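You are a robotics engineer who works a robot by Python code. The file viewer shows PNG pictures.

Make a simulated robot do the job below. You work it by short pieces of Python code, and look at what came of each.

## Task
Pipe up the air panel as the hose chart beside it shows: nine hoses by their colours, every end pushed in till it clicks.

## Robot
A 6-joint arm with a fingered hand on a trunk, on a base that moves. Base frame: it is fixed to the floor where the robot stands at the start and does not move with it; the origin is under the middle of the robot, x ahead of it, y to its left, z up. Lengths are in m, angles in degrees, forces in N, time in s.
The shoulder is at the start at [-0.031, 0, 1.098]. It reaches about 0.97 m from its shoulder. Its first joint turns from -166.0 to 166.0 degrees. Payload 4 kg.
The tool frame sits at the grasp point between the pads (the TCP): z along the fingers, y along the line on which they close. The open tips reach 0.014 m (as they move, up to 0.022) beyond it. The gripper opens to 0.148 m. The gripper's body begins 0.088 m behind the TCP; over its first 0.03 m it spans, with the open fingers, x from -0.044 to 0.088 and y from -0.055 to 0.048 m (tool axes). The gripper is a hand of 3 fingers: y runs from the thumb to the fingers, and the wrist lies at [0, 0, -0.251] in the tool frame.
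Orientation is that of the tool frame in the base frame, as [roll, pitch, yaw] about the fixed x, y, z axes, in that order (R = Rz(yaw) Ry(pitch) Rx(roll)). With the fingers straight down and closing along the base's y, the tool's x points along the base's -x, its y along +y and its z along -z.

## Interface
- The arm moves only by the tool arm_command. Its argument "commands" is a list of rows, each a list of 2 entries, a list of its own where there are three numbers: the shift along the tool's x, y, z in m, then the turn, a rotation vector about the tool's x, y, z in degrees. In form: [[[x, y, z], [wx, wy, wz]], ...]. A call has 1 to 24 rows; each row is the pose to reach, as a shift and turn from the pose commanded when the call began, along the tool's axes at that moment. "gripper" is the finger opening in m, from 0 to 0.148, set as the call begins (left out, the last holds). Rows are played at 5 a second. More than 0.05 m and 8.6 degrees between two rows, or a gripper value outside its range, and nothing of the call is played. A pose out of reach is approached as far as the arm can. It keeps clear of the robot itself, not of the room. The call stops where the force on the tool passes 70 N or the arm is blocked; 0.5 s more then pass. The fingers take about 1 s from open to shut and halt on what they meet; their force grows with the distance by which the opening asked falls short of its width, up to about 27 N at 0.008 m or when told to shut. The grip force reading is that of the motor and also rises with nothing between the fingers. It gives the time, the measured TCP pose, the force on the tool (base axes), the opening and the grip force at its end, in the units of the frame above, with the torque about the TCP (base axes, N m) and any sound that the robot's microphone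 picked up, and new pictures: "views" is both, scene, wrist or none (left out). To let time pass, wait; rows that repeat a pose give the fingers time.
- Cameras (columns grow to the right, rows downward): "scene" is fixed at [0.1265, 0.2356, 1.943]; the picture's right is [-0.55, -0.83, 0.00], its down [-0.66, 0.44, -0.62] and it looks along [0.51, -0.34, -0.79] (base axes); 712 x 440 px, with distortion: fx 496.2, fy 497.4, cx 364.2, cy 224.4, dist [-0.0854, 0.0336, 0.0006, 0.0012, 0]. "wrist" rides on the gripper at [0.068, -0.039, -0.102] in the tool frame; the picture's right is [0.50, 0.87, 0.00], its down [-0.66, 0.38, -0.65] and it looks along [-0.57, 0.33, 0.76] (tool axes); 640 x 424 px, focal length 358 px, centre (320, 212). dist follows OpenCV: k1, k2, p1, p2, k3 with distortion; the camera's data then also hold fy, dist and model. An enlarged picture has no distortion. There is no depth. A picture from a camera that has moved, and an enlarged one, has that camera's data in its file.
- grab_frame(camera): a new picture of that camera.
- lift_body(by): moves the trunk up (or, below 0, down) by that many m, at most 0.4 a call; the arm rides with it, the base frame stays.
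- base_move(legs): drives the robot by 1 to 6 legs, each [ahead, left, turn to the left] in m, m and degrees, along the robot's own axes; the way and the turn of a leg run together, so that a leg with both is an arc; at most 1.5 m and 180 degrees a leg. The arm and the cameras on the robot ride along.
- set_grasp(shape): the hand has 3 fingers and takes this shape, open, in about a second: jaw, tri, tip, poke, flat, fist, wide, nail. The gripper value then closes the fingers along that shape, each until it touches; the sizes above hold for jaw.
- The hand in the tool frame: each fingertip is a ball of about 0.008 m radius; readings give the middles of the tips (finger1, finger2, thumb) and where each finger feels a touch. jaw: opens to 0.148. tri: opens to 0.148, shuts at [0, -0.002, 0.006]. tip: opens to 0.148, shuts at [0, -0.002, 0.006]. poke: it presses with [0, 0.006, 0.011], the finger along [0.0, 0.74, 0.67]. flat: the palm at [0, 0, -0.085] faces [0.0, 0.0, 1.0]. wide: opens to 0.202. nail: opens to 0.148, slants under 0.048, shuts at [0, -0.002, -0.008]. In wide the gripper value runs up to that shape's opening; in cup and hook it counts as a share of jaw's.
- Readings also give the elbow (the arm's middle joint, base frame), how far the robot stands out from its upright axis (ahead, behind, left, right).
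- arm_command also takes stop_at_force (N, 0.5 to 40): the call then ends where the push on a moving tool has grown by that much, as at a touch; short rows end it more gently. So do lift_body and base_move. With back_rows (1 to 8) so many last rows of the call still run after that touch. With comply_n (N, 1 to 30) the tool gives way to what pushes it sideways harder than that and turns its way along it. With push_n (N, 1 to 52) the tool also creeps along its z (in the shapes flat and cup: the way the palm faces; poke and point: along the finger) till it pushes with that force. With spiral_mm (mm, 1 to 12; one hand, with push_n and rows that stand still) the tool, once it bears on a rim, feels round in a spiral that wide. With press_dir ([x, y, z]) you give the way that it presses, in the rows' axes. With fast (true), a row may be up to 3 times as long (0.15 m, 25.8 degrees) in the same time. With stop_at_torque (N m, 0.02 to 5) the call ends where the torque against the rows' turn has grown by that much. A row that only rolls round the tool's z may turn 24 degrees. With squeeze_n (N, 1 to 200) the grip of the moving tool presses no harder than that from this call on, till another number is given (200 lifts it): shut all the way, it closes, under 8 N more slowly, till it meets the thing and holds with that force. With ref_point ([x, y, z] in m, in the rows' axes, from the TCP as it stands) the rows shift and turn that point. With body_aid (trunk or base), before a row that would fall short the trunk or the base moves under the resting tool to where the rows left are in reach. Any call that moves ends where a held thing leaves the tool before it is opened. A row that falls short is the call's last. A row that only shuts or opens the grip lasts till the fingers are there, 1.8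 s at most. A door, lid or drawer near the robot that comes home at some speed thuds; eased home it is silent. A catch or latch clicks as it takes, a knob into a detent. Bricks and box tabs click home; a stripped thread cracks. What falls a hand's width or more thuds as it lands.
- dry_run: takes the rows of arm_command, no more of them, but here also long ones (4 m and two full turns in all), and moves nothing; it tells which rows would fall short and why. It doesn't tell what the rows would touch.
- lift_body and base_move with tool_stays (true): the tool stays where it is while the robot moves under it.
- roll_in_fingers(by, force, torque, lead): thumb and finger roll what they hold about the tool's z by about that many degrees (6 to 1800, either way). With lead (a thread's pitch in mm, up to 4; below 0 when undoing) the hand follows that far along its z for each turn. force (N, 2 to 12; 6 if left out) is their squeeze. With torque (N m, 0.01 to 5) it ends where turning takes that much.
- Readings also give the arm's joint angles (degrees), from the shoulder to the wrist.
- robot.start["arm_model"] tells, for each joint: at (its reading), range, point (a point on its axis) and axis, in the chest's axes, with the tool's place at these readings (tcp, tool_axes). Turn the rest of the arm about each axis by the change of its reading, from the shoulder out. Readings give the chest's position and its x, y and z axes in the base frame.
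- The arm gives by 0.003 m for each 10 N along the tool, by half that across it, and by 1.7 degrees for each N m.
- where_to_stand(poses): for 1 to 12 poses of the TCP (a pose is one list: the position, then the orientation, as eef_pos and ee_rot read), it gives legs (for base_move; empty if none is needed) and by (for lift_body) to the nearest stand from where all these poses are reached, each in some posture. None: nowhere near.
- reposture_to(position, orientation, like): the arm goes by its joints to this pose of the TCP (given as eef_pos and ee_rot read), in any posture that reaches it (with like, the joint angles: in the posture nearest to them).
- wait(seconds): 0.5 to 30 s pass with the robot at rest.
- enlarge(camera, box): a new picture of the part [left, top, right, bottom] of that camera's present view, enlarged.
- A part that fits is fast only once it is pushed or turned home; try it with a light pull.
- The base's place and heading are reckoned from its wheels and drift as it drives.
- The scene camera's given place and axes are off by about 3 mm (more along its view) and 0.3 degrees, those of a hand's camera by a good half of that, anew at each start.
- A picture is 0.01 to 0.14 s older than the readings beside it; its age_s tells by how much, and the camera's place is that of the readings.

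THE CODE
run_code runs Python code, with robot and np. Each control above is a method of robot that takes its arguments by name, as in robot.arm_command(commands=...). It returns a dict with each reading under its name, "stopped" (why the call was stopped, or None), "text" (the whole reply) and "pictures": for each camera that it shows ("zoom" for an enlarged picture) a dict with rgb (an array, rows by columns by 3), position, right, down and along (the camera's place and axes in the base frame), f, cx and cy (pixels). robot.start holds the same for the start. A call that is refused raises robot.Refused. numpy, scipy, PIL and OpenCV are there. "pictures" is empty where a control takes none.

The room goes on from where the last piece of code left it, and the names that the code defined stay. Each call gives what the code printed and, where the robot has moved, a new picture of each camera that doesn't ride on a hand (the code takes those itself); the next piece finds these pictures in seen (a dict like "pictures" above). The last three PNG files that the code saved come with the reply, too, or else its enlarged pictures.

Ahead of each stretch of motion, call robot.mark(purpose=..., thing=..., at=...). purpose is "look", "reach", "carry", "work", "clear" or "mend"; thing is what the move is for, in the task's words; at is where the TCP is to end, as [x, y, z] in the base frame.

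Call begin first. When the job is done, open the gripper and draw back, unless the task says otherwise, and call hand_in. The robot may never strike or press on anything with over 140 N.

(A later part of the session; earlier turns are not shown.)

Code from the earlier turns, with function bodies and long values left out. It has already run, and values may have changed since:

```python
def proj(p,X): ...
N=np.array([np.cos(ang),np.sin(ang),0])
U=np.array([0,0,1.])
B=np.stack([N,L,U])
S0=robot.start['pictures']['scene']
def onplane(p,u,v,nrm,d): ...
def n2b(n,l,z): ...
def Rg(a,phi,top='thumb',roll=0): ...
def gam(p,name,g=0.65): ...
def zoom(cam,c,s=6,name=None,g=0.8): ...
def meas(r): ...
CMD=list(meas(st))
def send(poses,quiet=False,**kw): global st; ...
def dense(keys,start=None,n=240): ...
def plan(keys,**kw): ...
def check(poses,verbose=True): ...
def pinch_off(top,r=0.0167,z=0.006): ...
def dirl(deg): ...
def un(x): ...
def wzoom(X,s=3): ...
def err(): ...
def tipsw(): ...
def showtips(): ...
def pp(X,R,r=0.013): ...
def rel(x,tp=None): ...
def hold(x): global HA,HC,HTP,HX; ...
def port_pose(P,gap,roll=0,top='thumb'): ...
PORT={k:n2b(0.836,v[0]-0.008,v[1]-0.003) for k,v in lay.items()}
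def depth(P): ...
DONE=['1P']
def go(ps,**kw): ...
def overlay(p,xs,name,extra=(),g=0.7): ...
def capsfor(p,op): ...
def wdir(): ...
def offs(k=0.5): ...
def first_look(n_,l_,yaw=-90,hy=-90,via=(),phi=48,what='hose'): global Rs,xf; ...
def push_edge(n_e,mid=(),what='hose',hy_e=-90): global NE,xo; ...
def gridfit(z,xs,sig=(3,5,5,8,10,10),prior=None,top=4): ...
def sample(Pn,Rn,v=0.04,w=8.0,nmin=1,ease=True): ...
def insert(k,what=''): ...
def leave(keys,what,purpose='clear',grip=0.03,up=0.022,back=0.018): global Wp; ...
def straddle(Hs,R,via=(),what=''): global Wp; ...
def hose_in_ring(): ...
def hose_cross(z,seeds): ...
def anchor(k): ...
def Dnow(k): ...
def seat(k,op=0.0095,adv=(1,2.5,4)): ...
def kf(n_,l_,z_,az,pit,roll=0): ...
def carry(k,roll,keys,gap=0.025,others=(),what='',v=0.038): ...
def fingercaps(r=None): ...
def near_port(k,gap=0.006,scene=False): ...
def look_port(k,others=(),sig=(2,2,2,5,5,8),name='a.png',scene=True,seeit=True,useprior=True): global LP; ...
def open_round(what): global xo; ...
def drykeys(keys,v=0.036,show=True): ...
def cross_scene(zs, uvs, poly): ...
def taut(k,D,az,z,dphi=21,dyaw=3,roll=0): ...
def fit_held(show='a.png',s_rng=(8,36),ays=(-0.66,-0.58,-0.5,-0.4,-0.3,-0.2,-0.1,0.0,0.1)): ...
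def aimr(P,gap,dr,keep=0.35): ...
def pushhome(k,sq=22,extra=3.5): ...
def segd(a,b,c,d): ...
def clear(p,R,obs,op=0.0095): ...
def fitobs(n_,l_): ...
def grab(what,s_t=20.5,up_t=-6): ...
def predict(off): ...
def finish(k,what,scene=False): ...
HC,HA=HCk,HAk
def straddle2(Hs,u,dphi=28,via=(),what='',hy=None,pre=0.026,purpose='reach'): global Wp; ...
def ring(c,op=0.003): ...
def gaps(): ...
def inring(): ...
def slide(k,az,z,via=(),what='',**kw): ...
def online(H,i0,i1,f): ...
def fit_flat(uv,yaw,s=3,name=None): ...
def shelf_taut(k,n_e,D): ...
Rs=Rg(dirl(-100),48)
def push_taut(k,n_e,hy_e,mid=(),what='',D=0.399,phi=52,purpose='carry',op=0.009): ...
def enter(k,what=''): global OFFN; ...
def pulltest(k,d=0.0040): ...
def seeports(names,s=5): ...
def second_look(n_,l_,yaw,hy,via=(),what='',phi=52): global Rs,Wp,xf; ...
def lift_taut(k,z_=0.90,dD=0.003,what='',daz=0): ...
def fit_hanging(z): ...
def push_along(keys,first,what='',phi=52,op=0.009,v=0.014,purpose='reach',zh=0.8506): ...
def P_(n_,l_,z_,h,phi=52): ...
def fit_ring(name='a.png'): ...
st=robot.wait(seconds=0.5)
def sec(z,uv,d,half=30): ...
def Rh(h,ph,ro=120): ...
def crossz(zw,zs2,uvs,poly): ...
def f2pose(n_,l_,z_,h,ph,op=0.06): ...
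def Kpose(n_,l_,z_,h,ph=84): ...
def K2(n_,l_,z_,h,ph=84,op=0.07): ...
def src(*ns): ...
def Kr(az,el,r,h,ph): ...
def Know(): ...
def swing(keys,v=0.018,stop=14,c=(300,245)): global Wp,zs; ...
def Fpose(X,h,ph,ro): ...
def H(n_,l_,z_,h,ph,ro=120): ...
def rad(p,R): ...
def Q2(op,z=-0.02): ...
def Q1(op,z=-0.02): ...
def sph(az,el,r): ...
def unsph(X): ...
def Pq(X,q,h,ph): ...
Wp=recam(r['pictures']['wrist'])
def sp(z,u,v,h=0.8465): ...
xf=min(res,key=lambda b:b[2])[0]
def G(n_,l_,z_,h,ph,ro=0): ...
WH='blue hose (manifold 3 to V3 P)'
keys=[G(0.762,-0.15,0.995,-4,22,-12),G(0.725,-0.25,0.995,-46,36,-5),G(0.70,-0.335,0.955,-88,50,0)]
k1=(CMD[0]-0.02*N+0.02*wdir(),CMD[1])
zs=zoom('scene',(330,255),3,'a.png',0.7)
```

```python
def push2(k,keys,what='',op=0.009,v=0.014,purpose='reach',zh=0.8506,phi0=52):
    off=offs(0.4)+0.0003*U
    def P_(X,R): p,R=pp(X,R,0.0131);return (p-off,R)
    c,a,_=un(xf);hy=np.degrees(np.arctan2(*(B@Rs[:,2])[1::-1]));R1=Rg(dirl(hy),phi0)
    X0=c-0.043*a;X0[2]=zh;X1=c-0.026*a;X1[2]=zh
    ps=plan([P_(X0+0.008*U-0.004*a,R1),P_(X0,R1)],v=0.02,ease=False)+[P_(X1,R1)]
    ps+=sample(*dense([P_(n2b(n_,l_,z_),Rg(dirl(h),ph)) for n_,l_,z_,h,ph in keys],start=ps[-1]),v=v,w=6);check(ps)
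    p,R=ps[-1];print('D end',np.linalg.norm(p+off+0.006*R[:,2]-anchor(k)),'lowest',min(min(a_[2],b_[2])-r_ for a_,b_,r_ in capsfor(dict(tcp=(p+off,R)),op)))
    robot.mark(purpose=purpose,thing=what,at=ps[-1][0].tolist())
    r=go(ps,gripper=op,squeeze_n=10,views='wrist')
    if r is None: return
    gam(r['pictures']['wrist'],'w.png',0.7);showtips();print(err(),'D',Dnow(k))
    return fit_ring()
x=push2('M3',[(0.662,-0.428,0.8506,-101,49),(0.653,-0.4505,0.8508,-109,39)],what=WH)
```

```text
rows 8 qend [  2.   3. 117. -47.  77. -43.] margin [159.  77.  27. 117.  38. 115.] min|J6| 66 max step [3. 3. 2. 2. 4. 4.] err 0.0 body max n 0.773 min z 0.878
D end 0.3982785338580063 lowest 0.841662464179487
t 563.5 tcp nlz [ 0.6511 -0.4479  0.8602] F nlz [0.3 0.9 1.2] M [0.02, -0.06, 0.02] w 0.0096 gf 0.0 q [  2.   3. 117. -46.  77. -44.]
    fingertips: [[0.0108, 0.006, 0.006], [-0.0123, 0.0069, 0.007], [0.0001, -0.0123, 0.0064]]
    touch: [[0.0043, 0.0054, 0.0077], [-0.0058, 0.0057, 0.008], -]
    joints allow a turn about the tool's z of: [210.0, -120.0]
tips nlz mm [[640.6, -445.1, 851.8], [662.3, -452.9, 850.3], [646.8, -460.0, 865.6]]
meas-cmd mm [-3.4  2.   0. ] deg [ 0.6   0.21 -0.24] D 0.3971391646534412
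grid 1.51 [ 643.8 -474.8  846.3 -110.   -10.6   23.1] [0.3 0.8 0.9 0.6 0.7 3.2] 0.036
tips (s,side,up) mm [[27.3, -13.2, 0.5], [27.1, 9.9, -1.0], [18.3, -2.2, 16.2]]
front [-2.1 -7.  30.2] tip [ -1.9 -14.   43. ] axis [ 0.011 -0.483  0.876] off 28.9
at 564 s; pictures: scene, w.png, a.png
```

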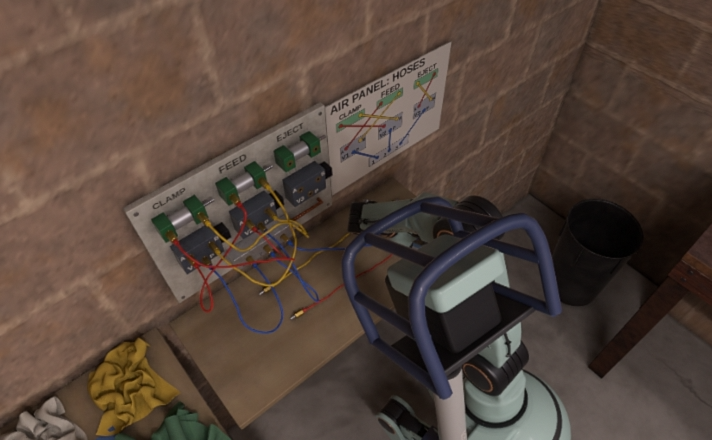

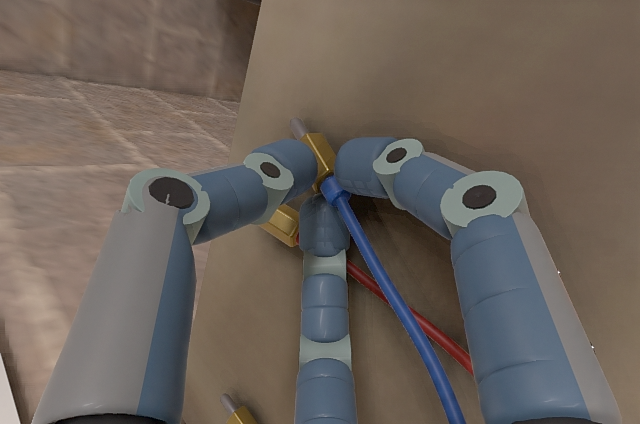

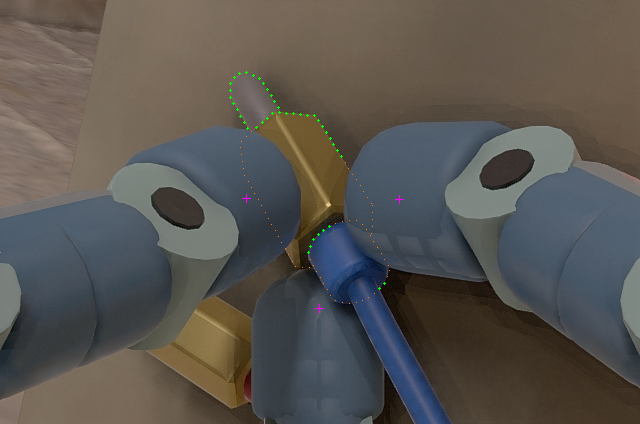

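```python
t,R=meas(st);Xc=CMD[0]+CMD[1]@pinch_off('thumb',0.0131)
k=pp(Xc+0.0045*dirl(-113),Rg(dirl(-110),36),0.0131)
robot.mark(purpose='reach',thing=WH,at=k[0].tolist())
send(plan([k],v=0.004,ease=False));print(Dnow('M3'));x=fit_ring()
```

```text
t 564.6 tcp nlz [ 0.6498 -0.4515  0.8594] F nlz [0.8 2.  2.7] M [0.07, -0.05, -0.03] w 0.0094 gf 0.1 q [  1.   4. 117. -48.  79. -41.]
    fingertips: [[0.012, 0.0074, 0.0057], [-0.0107, 0.0062, 0.006], [0.0001, -0.0123, 0.0064]]
    touch: [[0.0058, 0.0036, 0.0079], [-0.0058, 0.0035, 0.0085], -]
    joints allow a turn about the tool's z of: [210.0, -130.0]
0.4011070003997181
grid 1.31 [ 641.  -477.6  846.3 -110.4  -11.7   27.3] [0.2 0.9 0.9 0.6 0.6 3.1] 0.03
tips (s,side,up) mm [[27.5, -12.9, -1.8], [26.8, 9.8, -0.9], [18.7, -0.9, 15.8]]
front [-0.8 -5.8 29.9] tip [ -0.8 -11.9  43.2] axis [ 0.002 -0.418  0.908] off 24.7
at 565 s; pictures: scene, a.png
```

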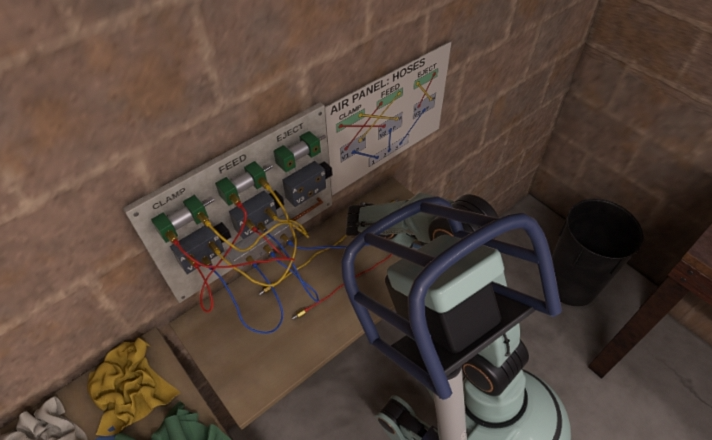

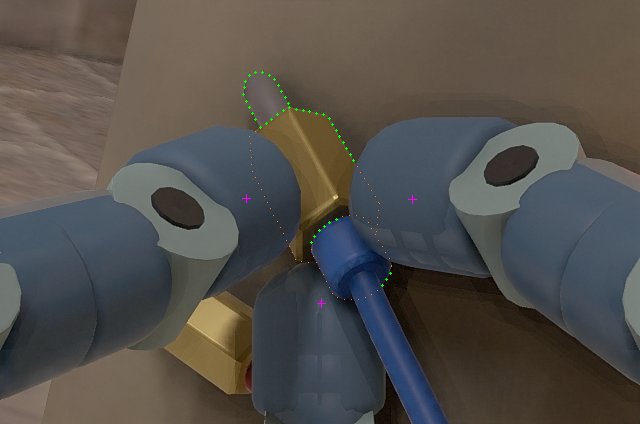

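```python
k=(CMD[0]-0.002*dirl(-112)+0.0015*U,CMD[1])
send([k,k,k],gripper=0.0055,squeeze_n=10);x=fit_ring();t,R=meas(st);c,a,_=un(x);ct,at=R.T@(c-t),R.T@a;print('collar at z=6',np.round((ct+at*(0.006-ct[2])/at[2])*1000,1))
```

```text
t 565.5 tcp nlz [ 0.6514 -0.4492  0.8608] F nlz [0.6 0.5 0.6] M [0.0, -0.03, 0.03] w 0.0079 gf 8.6 q [  1.   4. 117. -48.  79. -41.]
    mean force: [0.22, 0.87, 0.66]
    fingertips: [[0.0112, 0.0037, 0.0047], [-0.0098, 0.0036, 0.005], [0.0006, -0.0069, 0.0025]]
    touch: [[0.0058, 0.0024, 0.0061], [-0.0042, 0.0033, 0.0069], [0.0004, -0.003, 0.0069]]
    joints allow a turn about the tool's z of: [210.0, -130.0]
grid 0.78 [ 641.8 -475.5  846.2 -111.1  -17.2   24.4] [0.2 0.9 0.9 0.9 0.7 2.3] 0.061
tips (s,side,up) mm [[27.7, -11.7, 0.7], [27.6, 9.3, 0.5], [26.5, -1.0, 11.3]]
front [-0.2 -4.8 31.2] tip [-0.1 -9.6 45. ] axis [ 0.011 -0.326  0.945] off 19.1
collar at z=6 [-0.5  3.9  6. ]
at 566 s; pictures: scene, a.png
```

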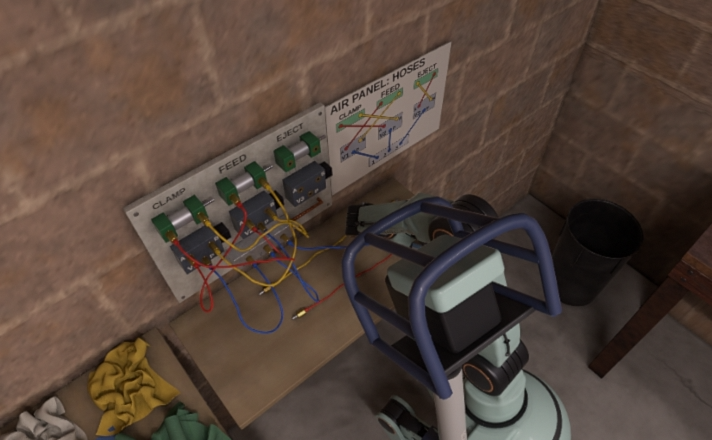

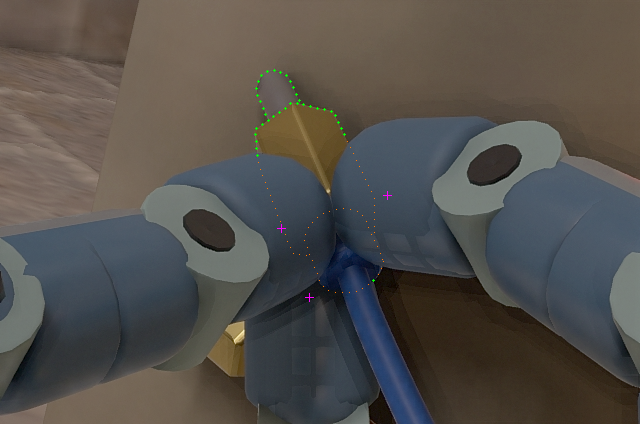

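```python
hold(x)
keys=[kf(0.660,-0.435,0.90,-103,-14,0),kf(0.675,-0.39,0.97,-80,-8,0),kf(0.70,-0.32,1.035,-46,-1,3),kf(0.745,-0.232,1.062,-10,1,8)]
for roll in (20,10,0):
    print(roll,drykeys(keys+[port_pose(PORT['3P'],0.025,roll),port_pose(PORT['3P'],-0.02,roll)],v=0.04))
ps=plan(keys+[port_pose(PORT['3P'],0.025,10)],v=0.04)
print([round(float(np.linalg.norm(p+0.006*R[:,2]-anchor('M3'))),3) for p,R in ps])
```

```text
18 [  -9.  -26.  129. -140.   11.  -18.] minJ1 -34 maxJ6 85 every row is in reach
20 True
18 [ -13.  -26.  127. -116.   15.  -52.] minJ1 -34 maxJ6 85 every row is in reach
10 True
18 [ -17.  -25.  127. -105.   22.  -70.] minJ1 -34 maxJ6 85 every row is in reach
0 True
[0.387, 0.364, 0.345, 0.328, 0.311, 0.295, 0.281, 0.266, 0.249, 0.232, 0.215, 0.197, 0.179, 0.157, 0.143, 0.137]
at 566 s; pictures: scene
```

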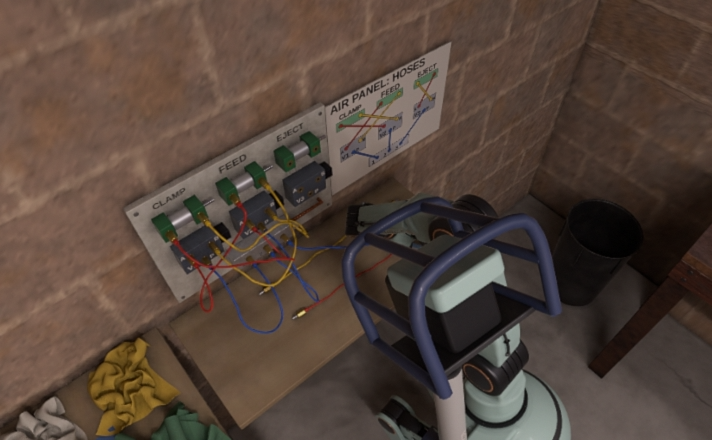

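```python
keys=[kf(0.660,-0.435,0.90,-103,-14,0),kf(0.675,-0.39,0.97,-80,-8,0),kf(0.70,-0.32,1.035,-46,-1,0),kf(0.745,-0.232,1.062,-10,1,-3)]
carry('3P',-5,keys,others=['3A','3B'],what=WH,v=0.038)
```

```text
rows 16 qend [-24. -31. 132. -98.  30. -81.] margin [129.  51.  12.  66.  30.  91.] min|J6| 30 max step [ 5.  4.  2.  4. 10.  3.] err 0.0 body max n 0.771 min z 0.89
t 569.2 tcp nlz [ 0.7663 -0.2023  1.0604] F nlz [ 0.2 -0.2  0.4] M [-0.01, 0.0, -0.02] w 0.0062 gf 4.6 q [-24. -31. 132. -98.  30. -81.]
    fingertips: [[0.0109, 0.0042, 0.0057], [-0.0088, 0.0035, 0.0063], [0.0004, -0.0068, 0.0038]]
    touch: [[0.0053, 0.003, 0.0058], [-0.0037, 0.0031, 0.0064], [0.0007, -0.0018, 0.0068]]
    joints allow a turn about the tool's z of: [250.0, -90.0]
meas-cmd mm [-1.  -2.4 -2.2] deg [ 0.46  0.1  -0.59]
3P [ 837.9 -200.4 1055. ] r 8.51 sd 0.03 48
3A [ 837.9 -174.4 1087.2] r 8.49 sd 0.03 48
3B [ 837.9 -226.6 1087.1] r 8.52 sd 0.02 29
port [ 837.7 -200.5 1055.1] tip-port [-23.9  -1.7  -2.4] yaw,pitch [-0.6 -1.7] sd [1.2 0.6 0.8 0.6 0.8 1.8] e 0.037
front [-0.8 -4.1 33.5] tip [-0.7 -8.4 47.4] axis [ 0.009 -0.3    0.954] off 17.4
at 569 s; pictures: scene, w.png, a.png
```

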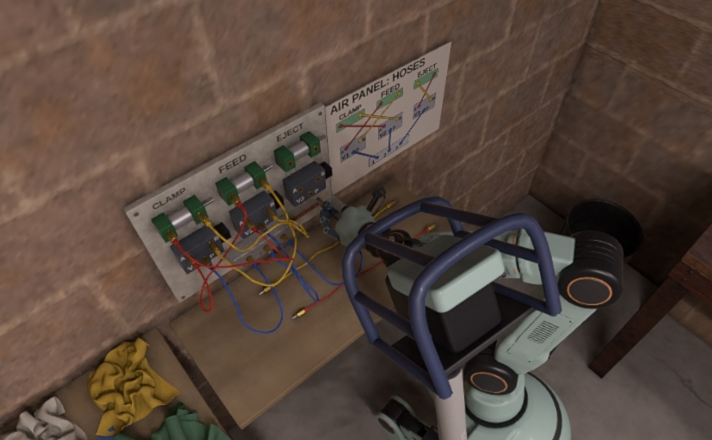

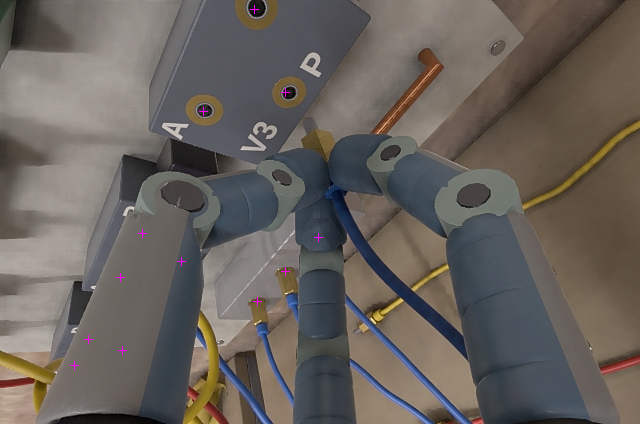

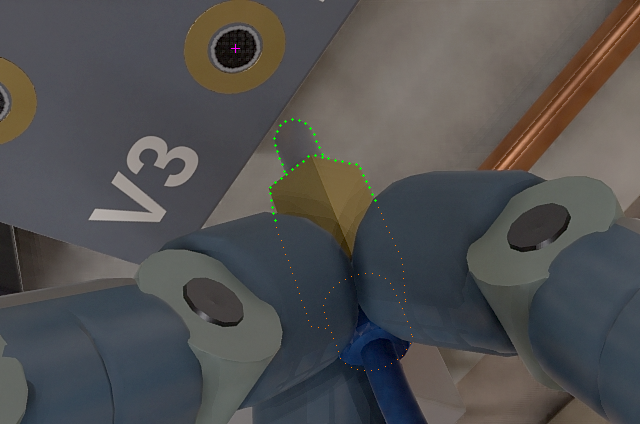

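```python
finish('3P',WH,scene=True)
```

```text
port [ 837.7 -200.5 1055.1] tip-port [-24.4  -1.9  -2. ] yaw,pitch [-0.6 -1.8] sd [0.2 0.1 0.2 0.5 0.7 1.7] e 0.029
front [-0.5 -4.2 32.8] tip [-0.4 -8.6 46.8] axis [ 0.009 -0.297  0.955] off 17.3
meas-cmd mm [-1.9 -2.6 -0.3] deg [ 0.49  0.25 -0.46] w 0.0074 gf 4.6 F [-0.1, 0.4, 0.1]
3P [ 837.7 -200.4 1055.7] r 8.52 sd 0.04 42
port [ 837.6 -200.5 1055.8] tip-port [-7.6 -1.7 -2.1] yaw,pitch [-0.2 -2.4] sd [0.2 0.1 0.2 0.5 0.5 1.7] e 0.025
front [-0.7 -3.  33.1] tip [-0.6 -6.8 47.2] axis [ 0.012 -0.259  0.966] off 15.0
t 572.5 tcp nlz [ 0.7949 -0.202   1.0629] F nlz [-0.4 -0.1 -0.8] M [-0.02, 0.0, 0.01] w 0.0059 gf 0.1 q [ -20.  -27.  132. -116.   29.  -64.]
    fingertips: [[0.0107, 0.0059, 0.0072], [-0.0108, 0.006, 0.007], [0.0004, -0.0108, 0.0062]]
    touch: [[0.0048, 0.0064, 0.0081], [-0.0051, 0.0061, 0.0074], -]
    joints allow a turn about the tool's z of: [230.0, -110.0]
    stopped in row 6: the held thing left the tool; the commanded pose is now the measured one
entered: tip [ 4.6 -1.   1.4] F [-0.4 -0.1 -0.8] stopped in row 6: the held thing left the tool; the commanded pose is now the measured one
False ['1P', 'M1', '2P', 'M2', 'FL', '1A', '2A', 'CL', '1B', 'FR', '2B', 'CR', 'M3']
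at 572 s; pictures: scene, b.png, a.png
```

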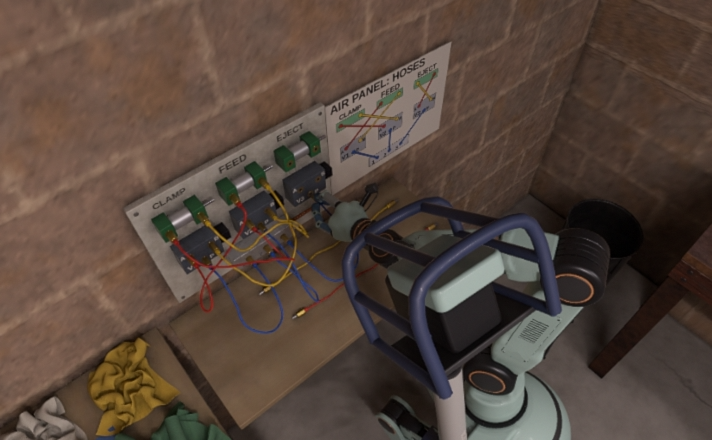

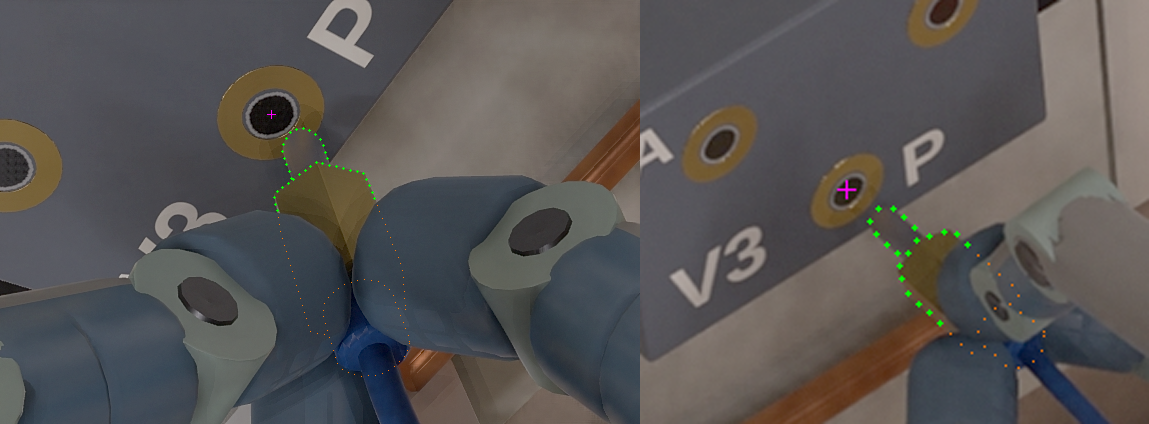

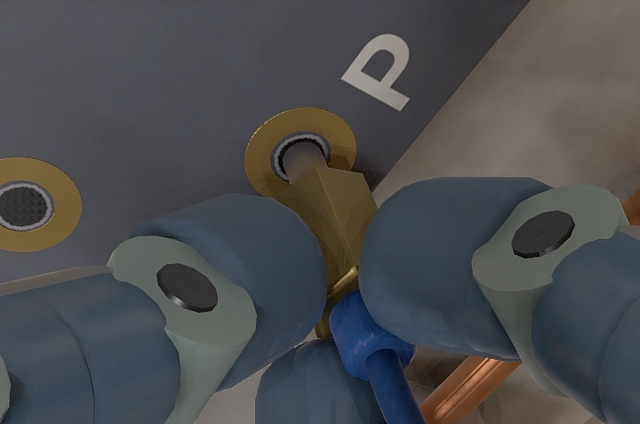

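```python
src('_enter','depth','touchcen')
look_port('3P',scene=True,seeit=False,useprior=False,sig=(3,3,3,8,8,10))
t,R=meas(st);print('collar at z=6',np.round((HC+HA*(0.006-HC[2])/HA[2])*1000,1))
```

```text
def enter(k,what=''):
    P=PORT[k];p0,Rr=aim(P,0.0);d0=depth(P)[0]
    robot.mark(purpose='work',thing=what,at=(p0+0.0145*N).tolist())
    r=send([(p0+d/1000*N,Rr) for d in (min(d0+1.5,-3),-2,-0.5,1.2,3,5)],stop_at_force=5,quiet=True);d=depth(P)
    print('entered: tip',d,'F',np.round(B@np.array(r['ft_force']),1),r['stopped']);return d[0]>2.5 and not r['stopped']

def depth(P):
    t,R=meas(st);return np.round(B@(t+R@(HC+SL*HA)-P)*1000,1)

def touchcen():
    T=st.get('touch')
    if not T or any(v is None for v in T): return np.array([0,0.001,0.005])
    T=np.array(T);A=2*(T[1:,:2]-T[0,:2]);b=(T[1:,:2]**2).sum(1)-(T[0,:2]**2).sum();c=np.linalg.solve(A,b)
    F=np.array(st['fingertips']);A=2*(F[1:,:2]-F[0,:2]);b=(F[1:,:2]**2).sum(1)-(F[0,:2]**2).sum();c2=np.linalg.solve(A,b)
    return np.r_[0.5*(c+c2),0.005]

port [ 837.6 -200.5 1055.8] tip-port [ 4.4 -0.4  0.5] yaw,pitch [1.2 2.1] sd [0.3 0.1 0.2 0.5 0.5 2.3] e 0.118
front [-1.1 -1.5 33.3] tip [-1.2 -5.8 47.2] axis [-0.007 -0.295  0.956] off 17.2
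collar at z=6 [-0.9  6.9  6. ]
at 572 s; pictures: a.png
```

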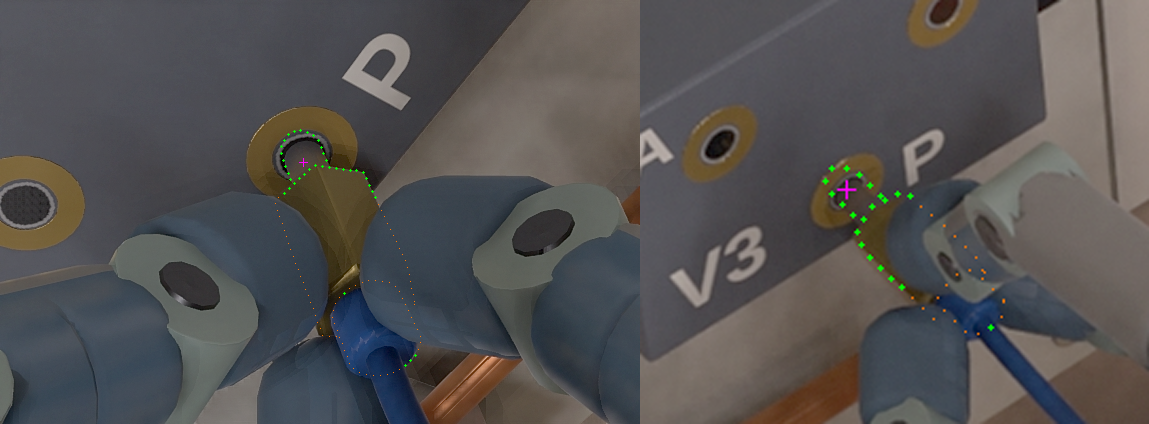

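```python
robot.mark(purpose='work',thing=WH,at=(CMD[0]+0.006*N).tolist())
p0,Rr=CMD[0].copy(),CMD[1].copy()
r=send([(p0+d/1000*N-0.0003*d/6*U,Rr) for d in (1.5,3,4.5,6.5)],stop_at_force=6);print(depth(PORT['3P']))
look_port('3P',scene=True,seeit=False,useprior=False,sig=(3,3,3,8,8,10))
print('collar at z=6',np.round((HC+HA*(0.006-HC[2])/HA[2])*1000,1))
```

```text
t 573.8 tcp nlz [ 0.7982 -0.2015  1.0614] F nlz [-5.  -0.1  0.6] M [0.01, 0.01, 0.02] w 0.0062 gf 0.1 q [ -19.  -26.  131. -117.   28.  -64.]
    fingertips: [[0.01, 0.0066, 0.0058], [-0.0108, 0.0065, 0.006], [0.0004, -0.0108, 0.0062]]
    touch: [[0.0053, 0.0049, 0.0084], [-0.0052, 0.0045, 0.0081], -]
    joints allow a turn about the tool's z of: [230.0, -110.0]
[ 7.6  0.1 -1.1]
port [ 837.6 -200.5 1055.8] tip-port [ 5.3 -1.4 -0. ] yaw,pitch [-2.   1.8] sd [0.3 0.2 0.2 0.6 0.5 2.1] e 0.123
front [-0.4 -2.  30.7] tip [ 0.3 -6.1 44.7] axis [ 0.047 -0.287  0.957] off 16.9
collar at z=6 [-1.6  5.5  6. ]
at 574 s; pictures: scene, a.png
```

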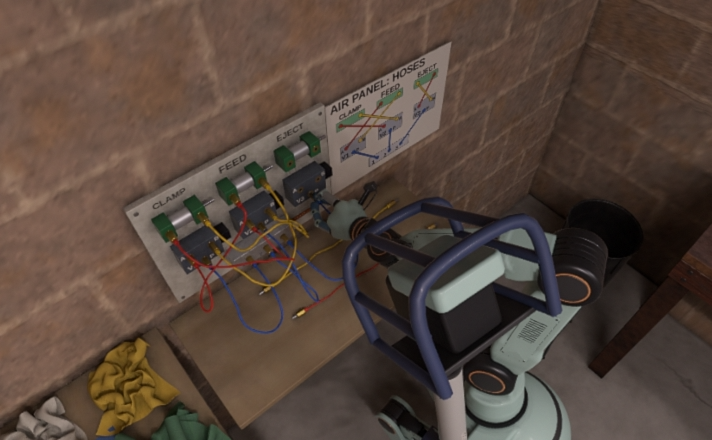

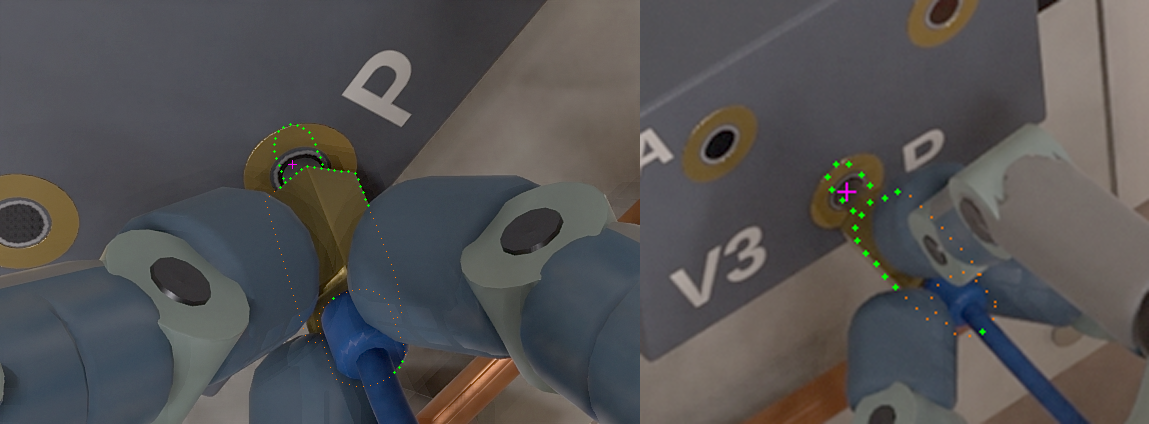

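```python
robot.mark(purpose='work',thing=WH,at=(CMD[0]+0.009*N).tolist())
p0,Rr=CMD[0].copy(),CMD[1].copy()
r=send([(p0+d/1000*N,Rr) for d in np.linspace(1.5,17,9)],stop_at_force=23);print(depth(PORT['3P']),'snap' in r['text'])
z=wzoom(PORT['3P']-0.012*N,3.0);gam(z,'a.png',0.65);zs=zoom('scene',proj(S0,PORT['3P']-0.014*N),8,'b.png',0.6)
```

```text
t 576.1 tcp nlz [ 0.806  -0.2014  1.0632] F nlz [-25.2  -0.5  -0.1] M [-0.04, 0.17, 0.0] w 0.0059 gf 0.0 q [ -18.  -25.  130. -118.   27.  -63.]
    fingertips: [[0.01, 0.0066, 0.0058], [-0.0095, 0.0059, 0.0064], [0.0004, -0.0108, 0.0062]]
    touch: [[0.0058, 0.0045, 0.0077], [-0.0065, 0.0063, 0.0091], -]
    joints allow a turn about the tool's z of: [230.0, -110.0]
    heard: snap
[13.2 -1.3  1.9] True
at 576 s; pictures: scene, a.png, b.png
```

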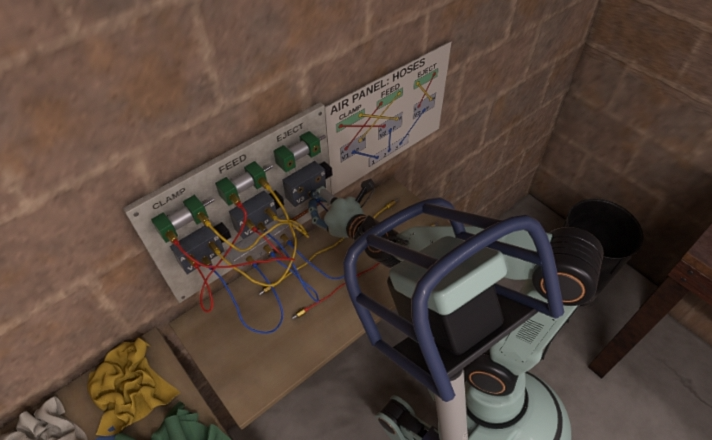

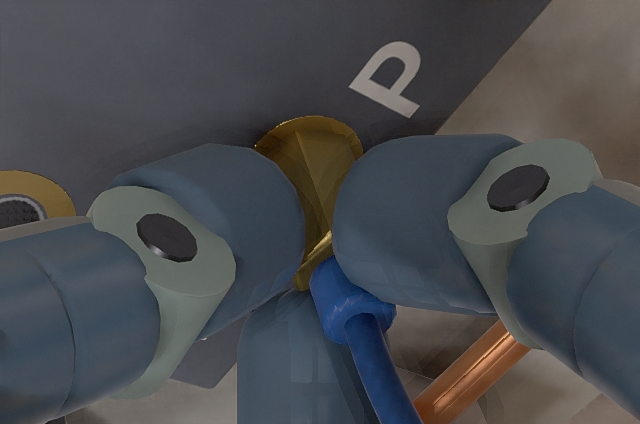

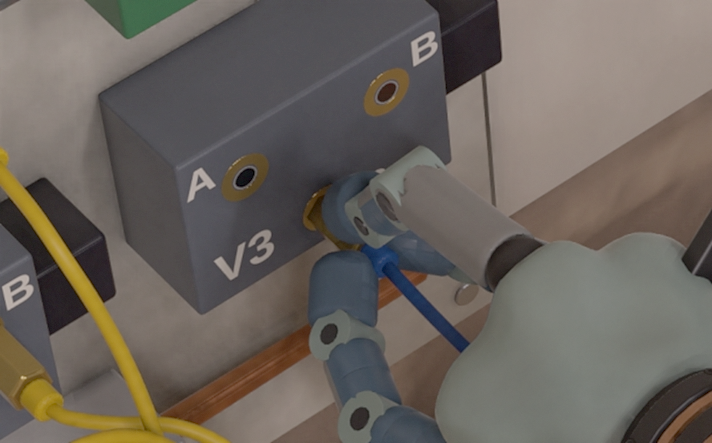

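```python
t,R=meas(st);pb=CMD[0]-N*((CMD[0]-t)@N)-0.0005*N-0.003*U
robot.mark(purpose='work',thing='light pull to check the end',at=pb.tolist())
send([(pb,CMD[1])]*2,gripper=0.0,squeeze_n=15);print(depth(PORT['3P']))
r=send([(pb-0.0035*N,CMD[1])]*3,quiet=True);F=B@np.array(r.get('mean force',r['ft_force']))
if F[0]<2:
    r=send([(CMD[0]-(4-F[0])/2400*N,CMD[1])]*2,quiet=True);F=B@np.array(r.get('mean force',r['ft_force']))
print('pull',np.round(F,1),depth(PORT['3P']),r['grasp_force'])
z=wzoom(PORT['3P']-0.012*N,3.0);gam(z,'a.png',0.65)
```

```text
t 577.0 tcp nlz [ 0.8033 -0.2007  1.0605] F nlz [1.1 1.2 4.2] M [-0.01, -0.07, 0.01] w 0.0042 gf 7.6 q [ -19.  -26.  131. -119.   28.  -61.]
    fingertips: [[0.0091, 0.0038, 0.0054], [-0.0099, 0.0043, 0.006], [0.0003, -0.0074, 0.0053]]
    touch: [[0.0058, 0.0035, 0.0064], [-0.0042, 0.0032, 0.0067], [0.0014, -0.0041, 0.0091]]
    joints allow a turn about the tool's z of: [230.0, -110.0]
[10.5 -0.5 -0.6]
pull [ 5.  -0.1  3.5] [12.  -2.  -1.8] 14.6
at 578 s; pictures: scene, a.png
```

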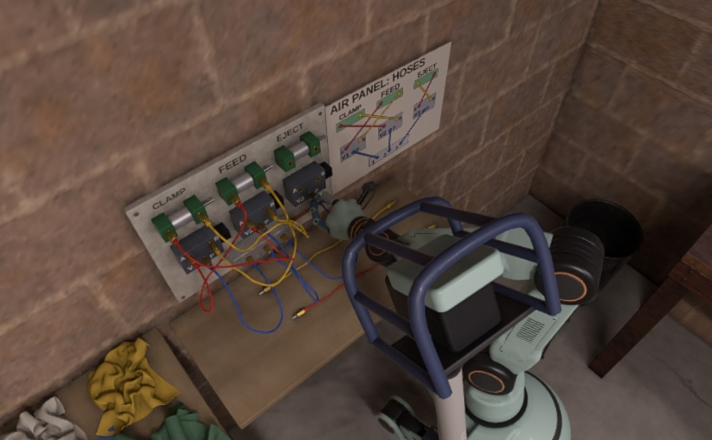

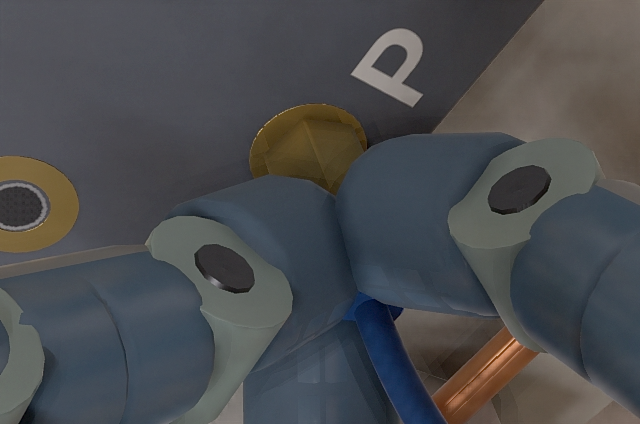

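```python
DONE.append('3P')
zs=zoom('scene',(425,228),6,'b.png',0.7)
```

```text
at 578 s; pictures: b.png
```

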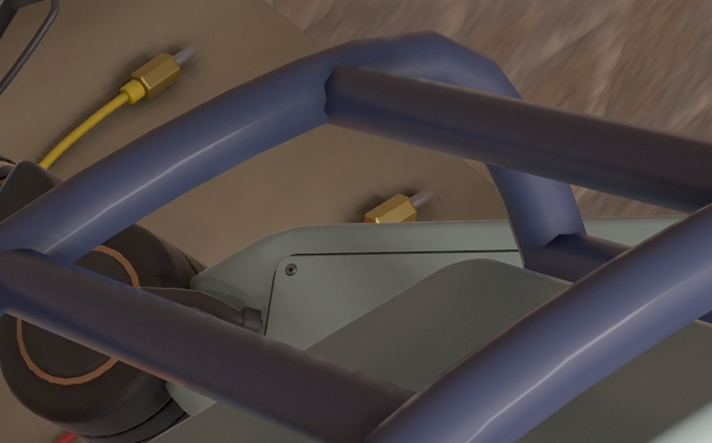

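```python
print('red front',sp(zs,410,203),'tip',sp(zs,430,194),'yellow',sp(zs,174,63),sp(zs,194,48))
rf=sp(zs,410,203);rt=sp(zs,430,194);yaw=np.degrees(np.arctan2(rt[1]-rf[1],rt[0]-rf[0]));print(yaw)
keys=[G(0.745,-0.235,1.085,-10,22,-3),G(0.705,-0.34,1.03,-52,36,0),G(0.685,-0.41,0.945,-84,47,0)]
k1=(CMD[0]-0.02*N+0.02*wdir(),CMD[1])
if drykeys([k1]+keys):
    leave(keys,WH,up=0.02,back=0.02)
    WH='red hose (V3 A to EJECT right)'
    first_look(rf[0],rf[1],yaw=-90,hy=-90,phi=48,what=WH)
```

```text
red front [ 677.4 -494.4  846.5] tip [ 675.  -505.5  846.5] yellow [ 813.9 -469.2  846.5] [ 814.6 -483.3  846.5]
-102.20046872738065
15 [ -4. -12. 116. -47.  72. -68.] minJ1 -31 maxJ6 73 every row is in reach
rows 16 qend [ -4. -12. 116. -47.  72. -68.] margin [133.  50.  16.  45.  42.  79.] min|J6| 28 max step [ 5.  4.  2. 15.  8. 13.] err 0.0 body max n 0.729 min z 0.977
t 583.2 tcp nlz [ 0.6842 -0.4106  0.9445] F nlz [ 0.5 -0.9  1. ] M [0.0, -0.02, -0.02] w 0.0302 gf 0.1 q [ -4. -12. 116. -47.  72. -68.]
    fingertips: [[0.02, 0.0121, 0.0058], [-0.0196, 0.0119, 0.0059], [-0.0002, -0.0228, 0.006]]
    joints allow a turn about the tool's z of: [240.0, -100.0]
meas-cmd mm [-0.8 -0.6 -0.5] deg [-0.12  0.19 -0.14]
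rows 3 qend [  2.  -7. 121. -47.  65. -61.] margin [160.  72.  26. 117.  43. 104.] min|J6| 65 max step [2. 2. 2. 0. 3. 3.] err 0.0 body max n 0.732 min z 0.919
t 584.2 tcp nlz [ 0.6767 -0.4324  0.8832] F nlz [ 0.  0. -1.] M [0.01, -0.02, -0.02] w 0.0135 gf 0.1 q [  2.  -7. 121. -47.  65. -61.]
    fingertips: [[0.0137, 0.007, 0.0049], [-0.0135, 0.0065, 0.0059], [-0.0002, -0.0144, 0.0064]]
    joints allow a turn about the tool's z of: [230.0, -110.0]
meas-cmd mm [-0.7  2.7 -2.4] deg [ 0.    0.1  -0.04]
8.1 [ 674.1 -487.6  846.5  -95.1   -0.    33. ] 0.054
at 584 s; pictures: scene, w.png, a.png
```

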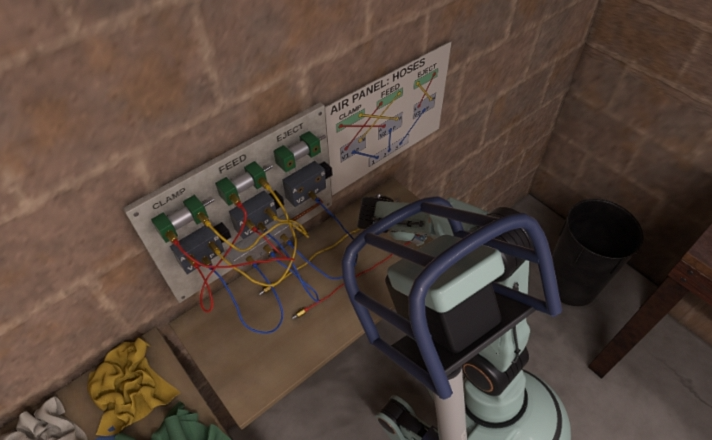

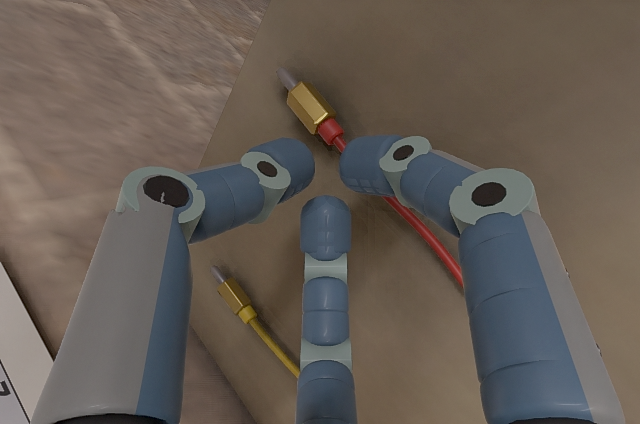

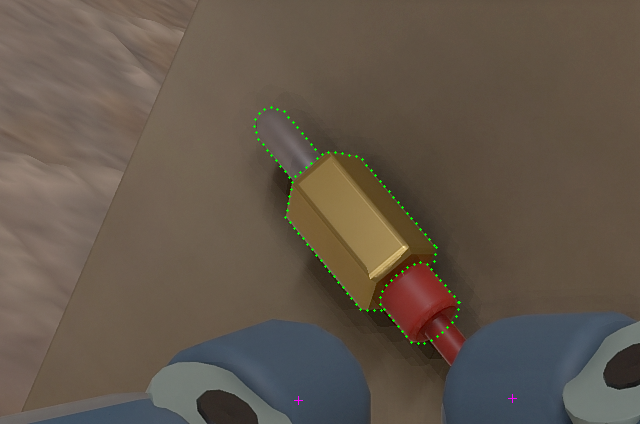

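```python
z=push_edge(0.674,mid=[],what=WH)
if z is not None and not st['stopped']: open_round(WH)
```

```text
rows 15 qend [  44.    5.  106.    7.   55. -131.] margin [120.  77.  24. 114.  50.  41.] min|J6| 47 max step [ 5.  3.  3. 12.  3. 13.] err 0.0 body max n 0.733 min z 0.892
t 587.6 tcp nlz [ 0.6736 -0.5631  0.8312] F nlz [ 0.4 -0.5  0. ] M [-0.03, 0.0, 0.03] w 0.0102 gf 0.1 q [  44.    5.  106.    7.   55. -131.]
    fingertips: [[0.0113, 0.0069, 0.0061], [-0.0104, 0.0078, 0.0056], [-0.0002, -0.0133, 0.0048]]
    joints allow a turn about the tool's z of: [300.0, -40.0]
tips nlz mm [[662.3, -556.8, 824.5], [684.0, -555.9, 824.9], [673.8, -576.8, 827.6]]
meas-cmd mm [-0.7  0.9 -1. ] deg [-0.1   0.   -0.04]
t 588.5 tcp nlz [ 0.6735 -0.5654  0.827 ] F nlz [-0.  -0.9  0.1] M [0.01, 0.0, 0.02] w 0.0226 gf 0.0 q [  46.    7.  105.   10.   57. -135.]
    fingertips: [[0.0161, 0.0084, 0.0064], [-0.0154, 0.0092, 0.006], [-0.0005, -0.0174, 0.0051]]
    joints allow a turn about the tool's z of: [300.0, -30.0]
meas-cmd mm [-0.9 -0.1 -1.3] deg [-0.1  -0.1  -0.14]
grid 3.28 [ 675.4 -579.3  802.2  -90.7  -44.4   -8.8] [0.4 0.2 0.7 0.6 0.7 1.8] 0.039
tips (s,side,up) mm [[28.2, -18.2, -2.4], [29.3, 13.3, -2.9], [11.5, -1.4, 17.1]]
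s20 (n,x,z) [675.5  30.6 -23.7]
at 589 s; pictures: scene, b.png, a.png
```

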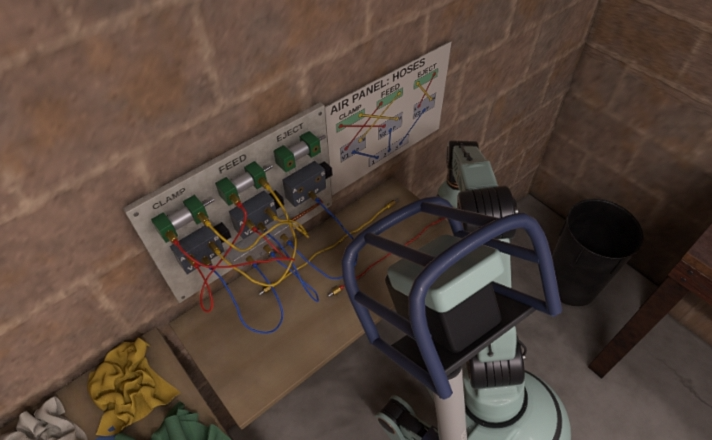

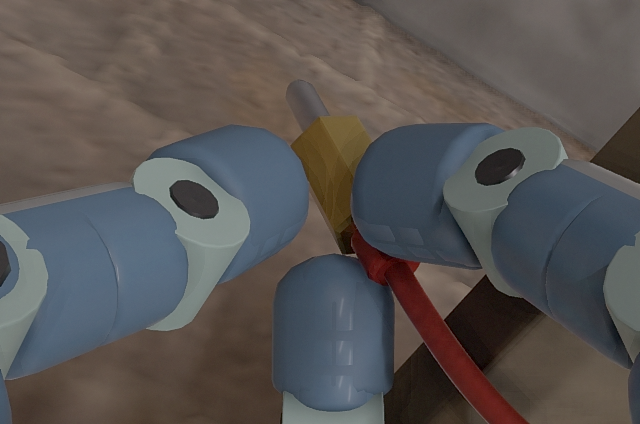

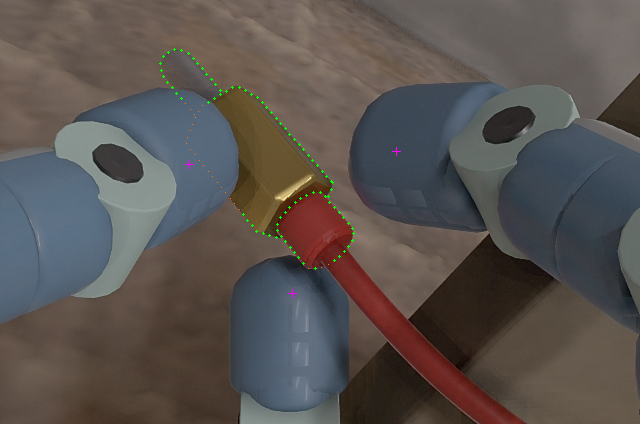

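```python
x=grab(WH,s_t=21.0,up_t=-6)
zs=zoom('scene',(335,255),3,'b.png',0.7)
```

```text
shift nlz [ 2.4 -3.2 -7.8]
t 590.4 tcp nlz [ 0.6757 -0.5684  0.8198] F nlz [-0.3  0.   0.1] M [-0.01, 0.0, 0.04] w 0.0123 gf 10.2 q [  45.    8.  105.   10.   56. -135.]
    mean force: [-0.09, -0.06, 0.01]
    fingertips: [[0.0124, 0.0073, 0.006], [-0.0129, 0.007, 0.0061], [-0.0001, -0.0129, 0.0053]]
    touch: [[0.0072, 0.0059, 0.0051], [-0.0061, 0.0072, 0.0059], [0.0016, -0.007, 0.0092]]
    joints allow a turn about the tool's z of: [300.0, -30.0]
t 592.0 tcp nlz [ 0.703  -0.5665  0.8907] F nlz [ 1.   0.1 -0.9] M [-0.05, -0.01, 0.03] w 0.0129 gf 9.5 q [  41.    4.   98.    1.   62. -125.]
    fingertips: [[0.0124, 0.0073, 0.006], [-0.0103, 0.0052, 0.0039], [-0.0005, -0.0091, 0.0038]]
    touch: [[0.0085, 0.0064, 0.0049], [-0.0048, 0.0048, 0.005], [0.0024, -0.0037, 0.0058]]
    joints allow a turn about the tool's z of: [290.0, -40.0]
centre [0.0009 0.0035 0.005 ]
grid 1.55 [ 704.7 -573.8  866.7  -77.7  -58.6   18.7] [0.6 0.2 1.2 1.9 0.9 2.4] 0.123
front [-1.6 -2.9 24.9] tip [-3.2 -8.  38.5] axis [-0.108 -0.348  0.931] off 21.4
at 592 s; pictures: scene, a.png, b.png
```

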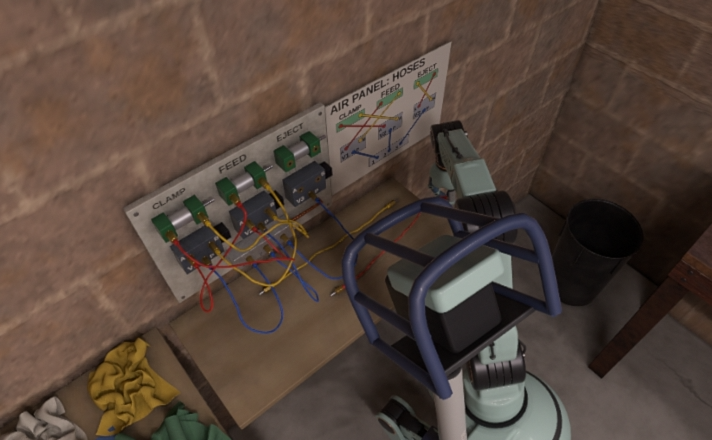

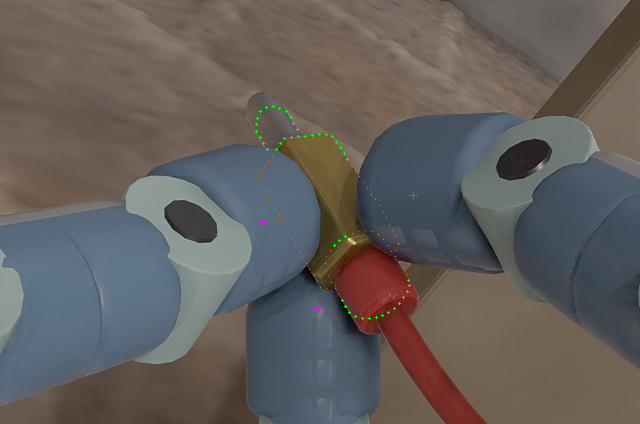

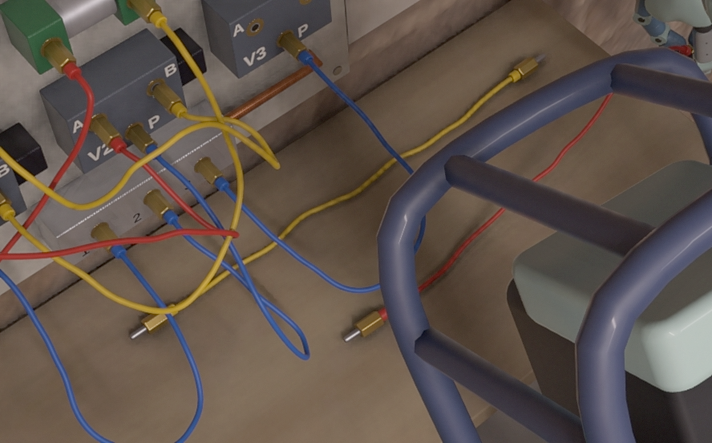

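```python
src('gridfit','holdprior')
def fit_held2(show='a.png',s_rng=(10,30)):
    t,R=meas(st);z=wzoom(t+0.012*R[:,2],2.6);xs=[]
    for s in np.arange(*s_rng,2.):
        for ay in (-0.66,-0.58,-0.5,-0.42,-0.34,-0.26):
            for ax in (-0.1,0,0.1):
                for cy in (0.001,0.003,0.005):
                    a=np.array([ax,ay,np.sqrt(1-ax*ax-ay*ay)]);c=t+R@(np.array([0,cy,0.005])+s/1000*a);ab=B@R@a
                    xs.append(np.r_[B@c*1000,np.degrees(np.arctan2(ab[1],ab[0])),np.degrees(np.arcsin(ab[2])),15])
    x=gridfit(z,xs,(4,5,5,12,12,10));print(rel(x));hold(x);overlay(z,[x],show,tipsw(),0.65)
    print('axis at z=5',np.round((HC+HA*(0.005-HC[2])/HA[2])*1000,1));return x
x=fit_held2()
```

```text
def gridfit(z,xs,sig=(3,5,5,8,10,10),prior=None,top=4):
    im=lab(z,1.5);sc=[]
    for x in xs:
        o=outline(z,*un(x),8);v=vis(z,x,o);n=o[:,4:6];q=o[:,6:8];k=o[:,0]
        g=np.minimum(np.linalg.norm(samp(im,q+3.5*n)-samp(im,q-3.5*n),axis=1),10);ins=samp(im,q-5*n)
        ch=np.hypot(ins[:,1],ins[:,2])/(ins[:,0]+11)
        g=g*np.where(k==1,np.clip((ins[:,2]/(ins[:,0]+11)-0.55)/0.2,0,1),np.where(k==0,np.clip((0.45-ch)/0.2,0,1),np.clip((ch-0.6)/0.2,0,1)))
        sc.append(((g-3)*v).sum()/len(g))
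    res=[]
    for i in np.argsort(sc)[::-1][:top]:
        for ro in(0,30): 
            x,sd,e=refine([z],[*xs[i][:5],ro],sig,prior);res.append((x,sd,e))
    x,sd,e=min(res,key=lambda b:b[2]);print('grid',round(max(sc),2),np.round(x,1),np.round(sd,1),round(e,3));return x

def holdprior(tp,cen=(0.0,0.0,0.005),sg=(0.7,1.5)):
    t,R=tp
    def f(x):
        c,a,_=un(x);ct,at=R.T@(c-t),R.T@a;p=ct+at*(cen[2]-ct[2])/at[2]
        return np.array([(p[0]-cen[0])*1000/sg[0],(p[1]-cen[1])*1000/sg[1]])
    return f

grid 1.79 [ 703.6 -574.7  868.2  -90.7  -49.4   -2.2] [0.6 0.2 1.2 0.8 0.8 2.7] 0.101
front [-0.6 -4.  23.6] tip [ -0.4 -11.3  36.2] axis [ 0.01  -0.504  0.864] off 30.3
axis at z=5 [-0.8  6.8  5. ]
at 592 s; pictures: a.png
```

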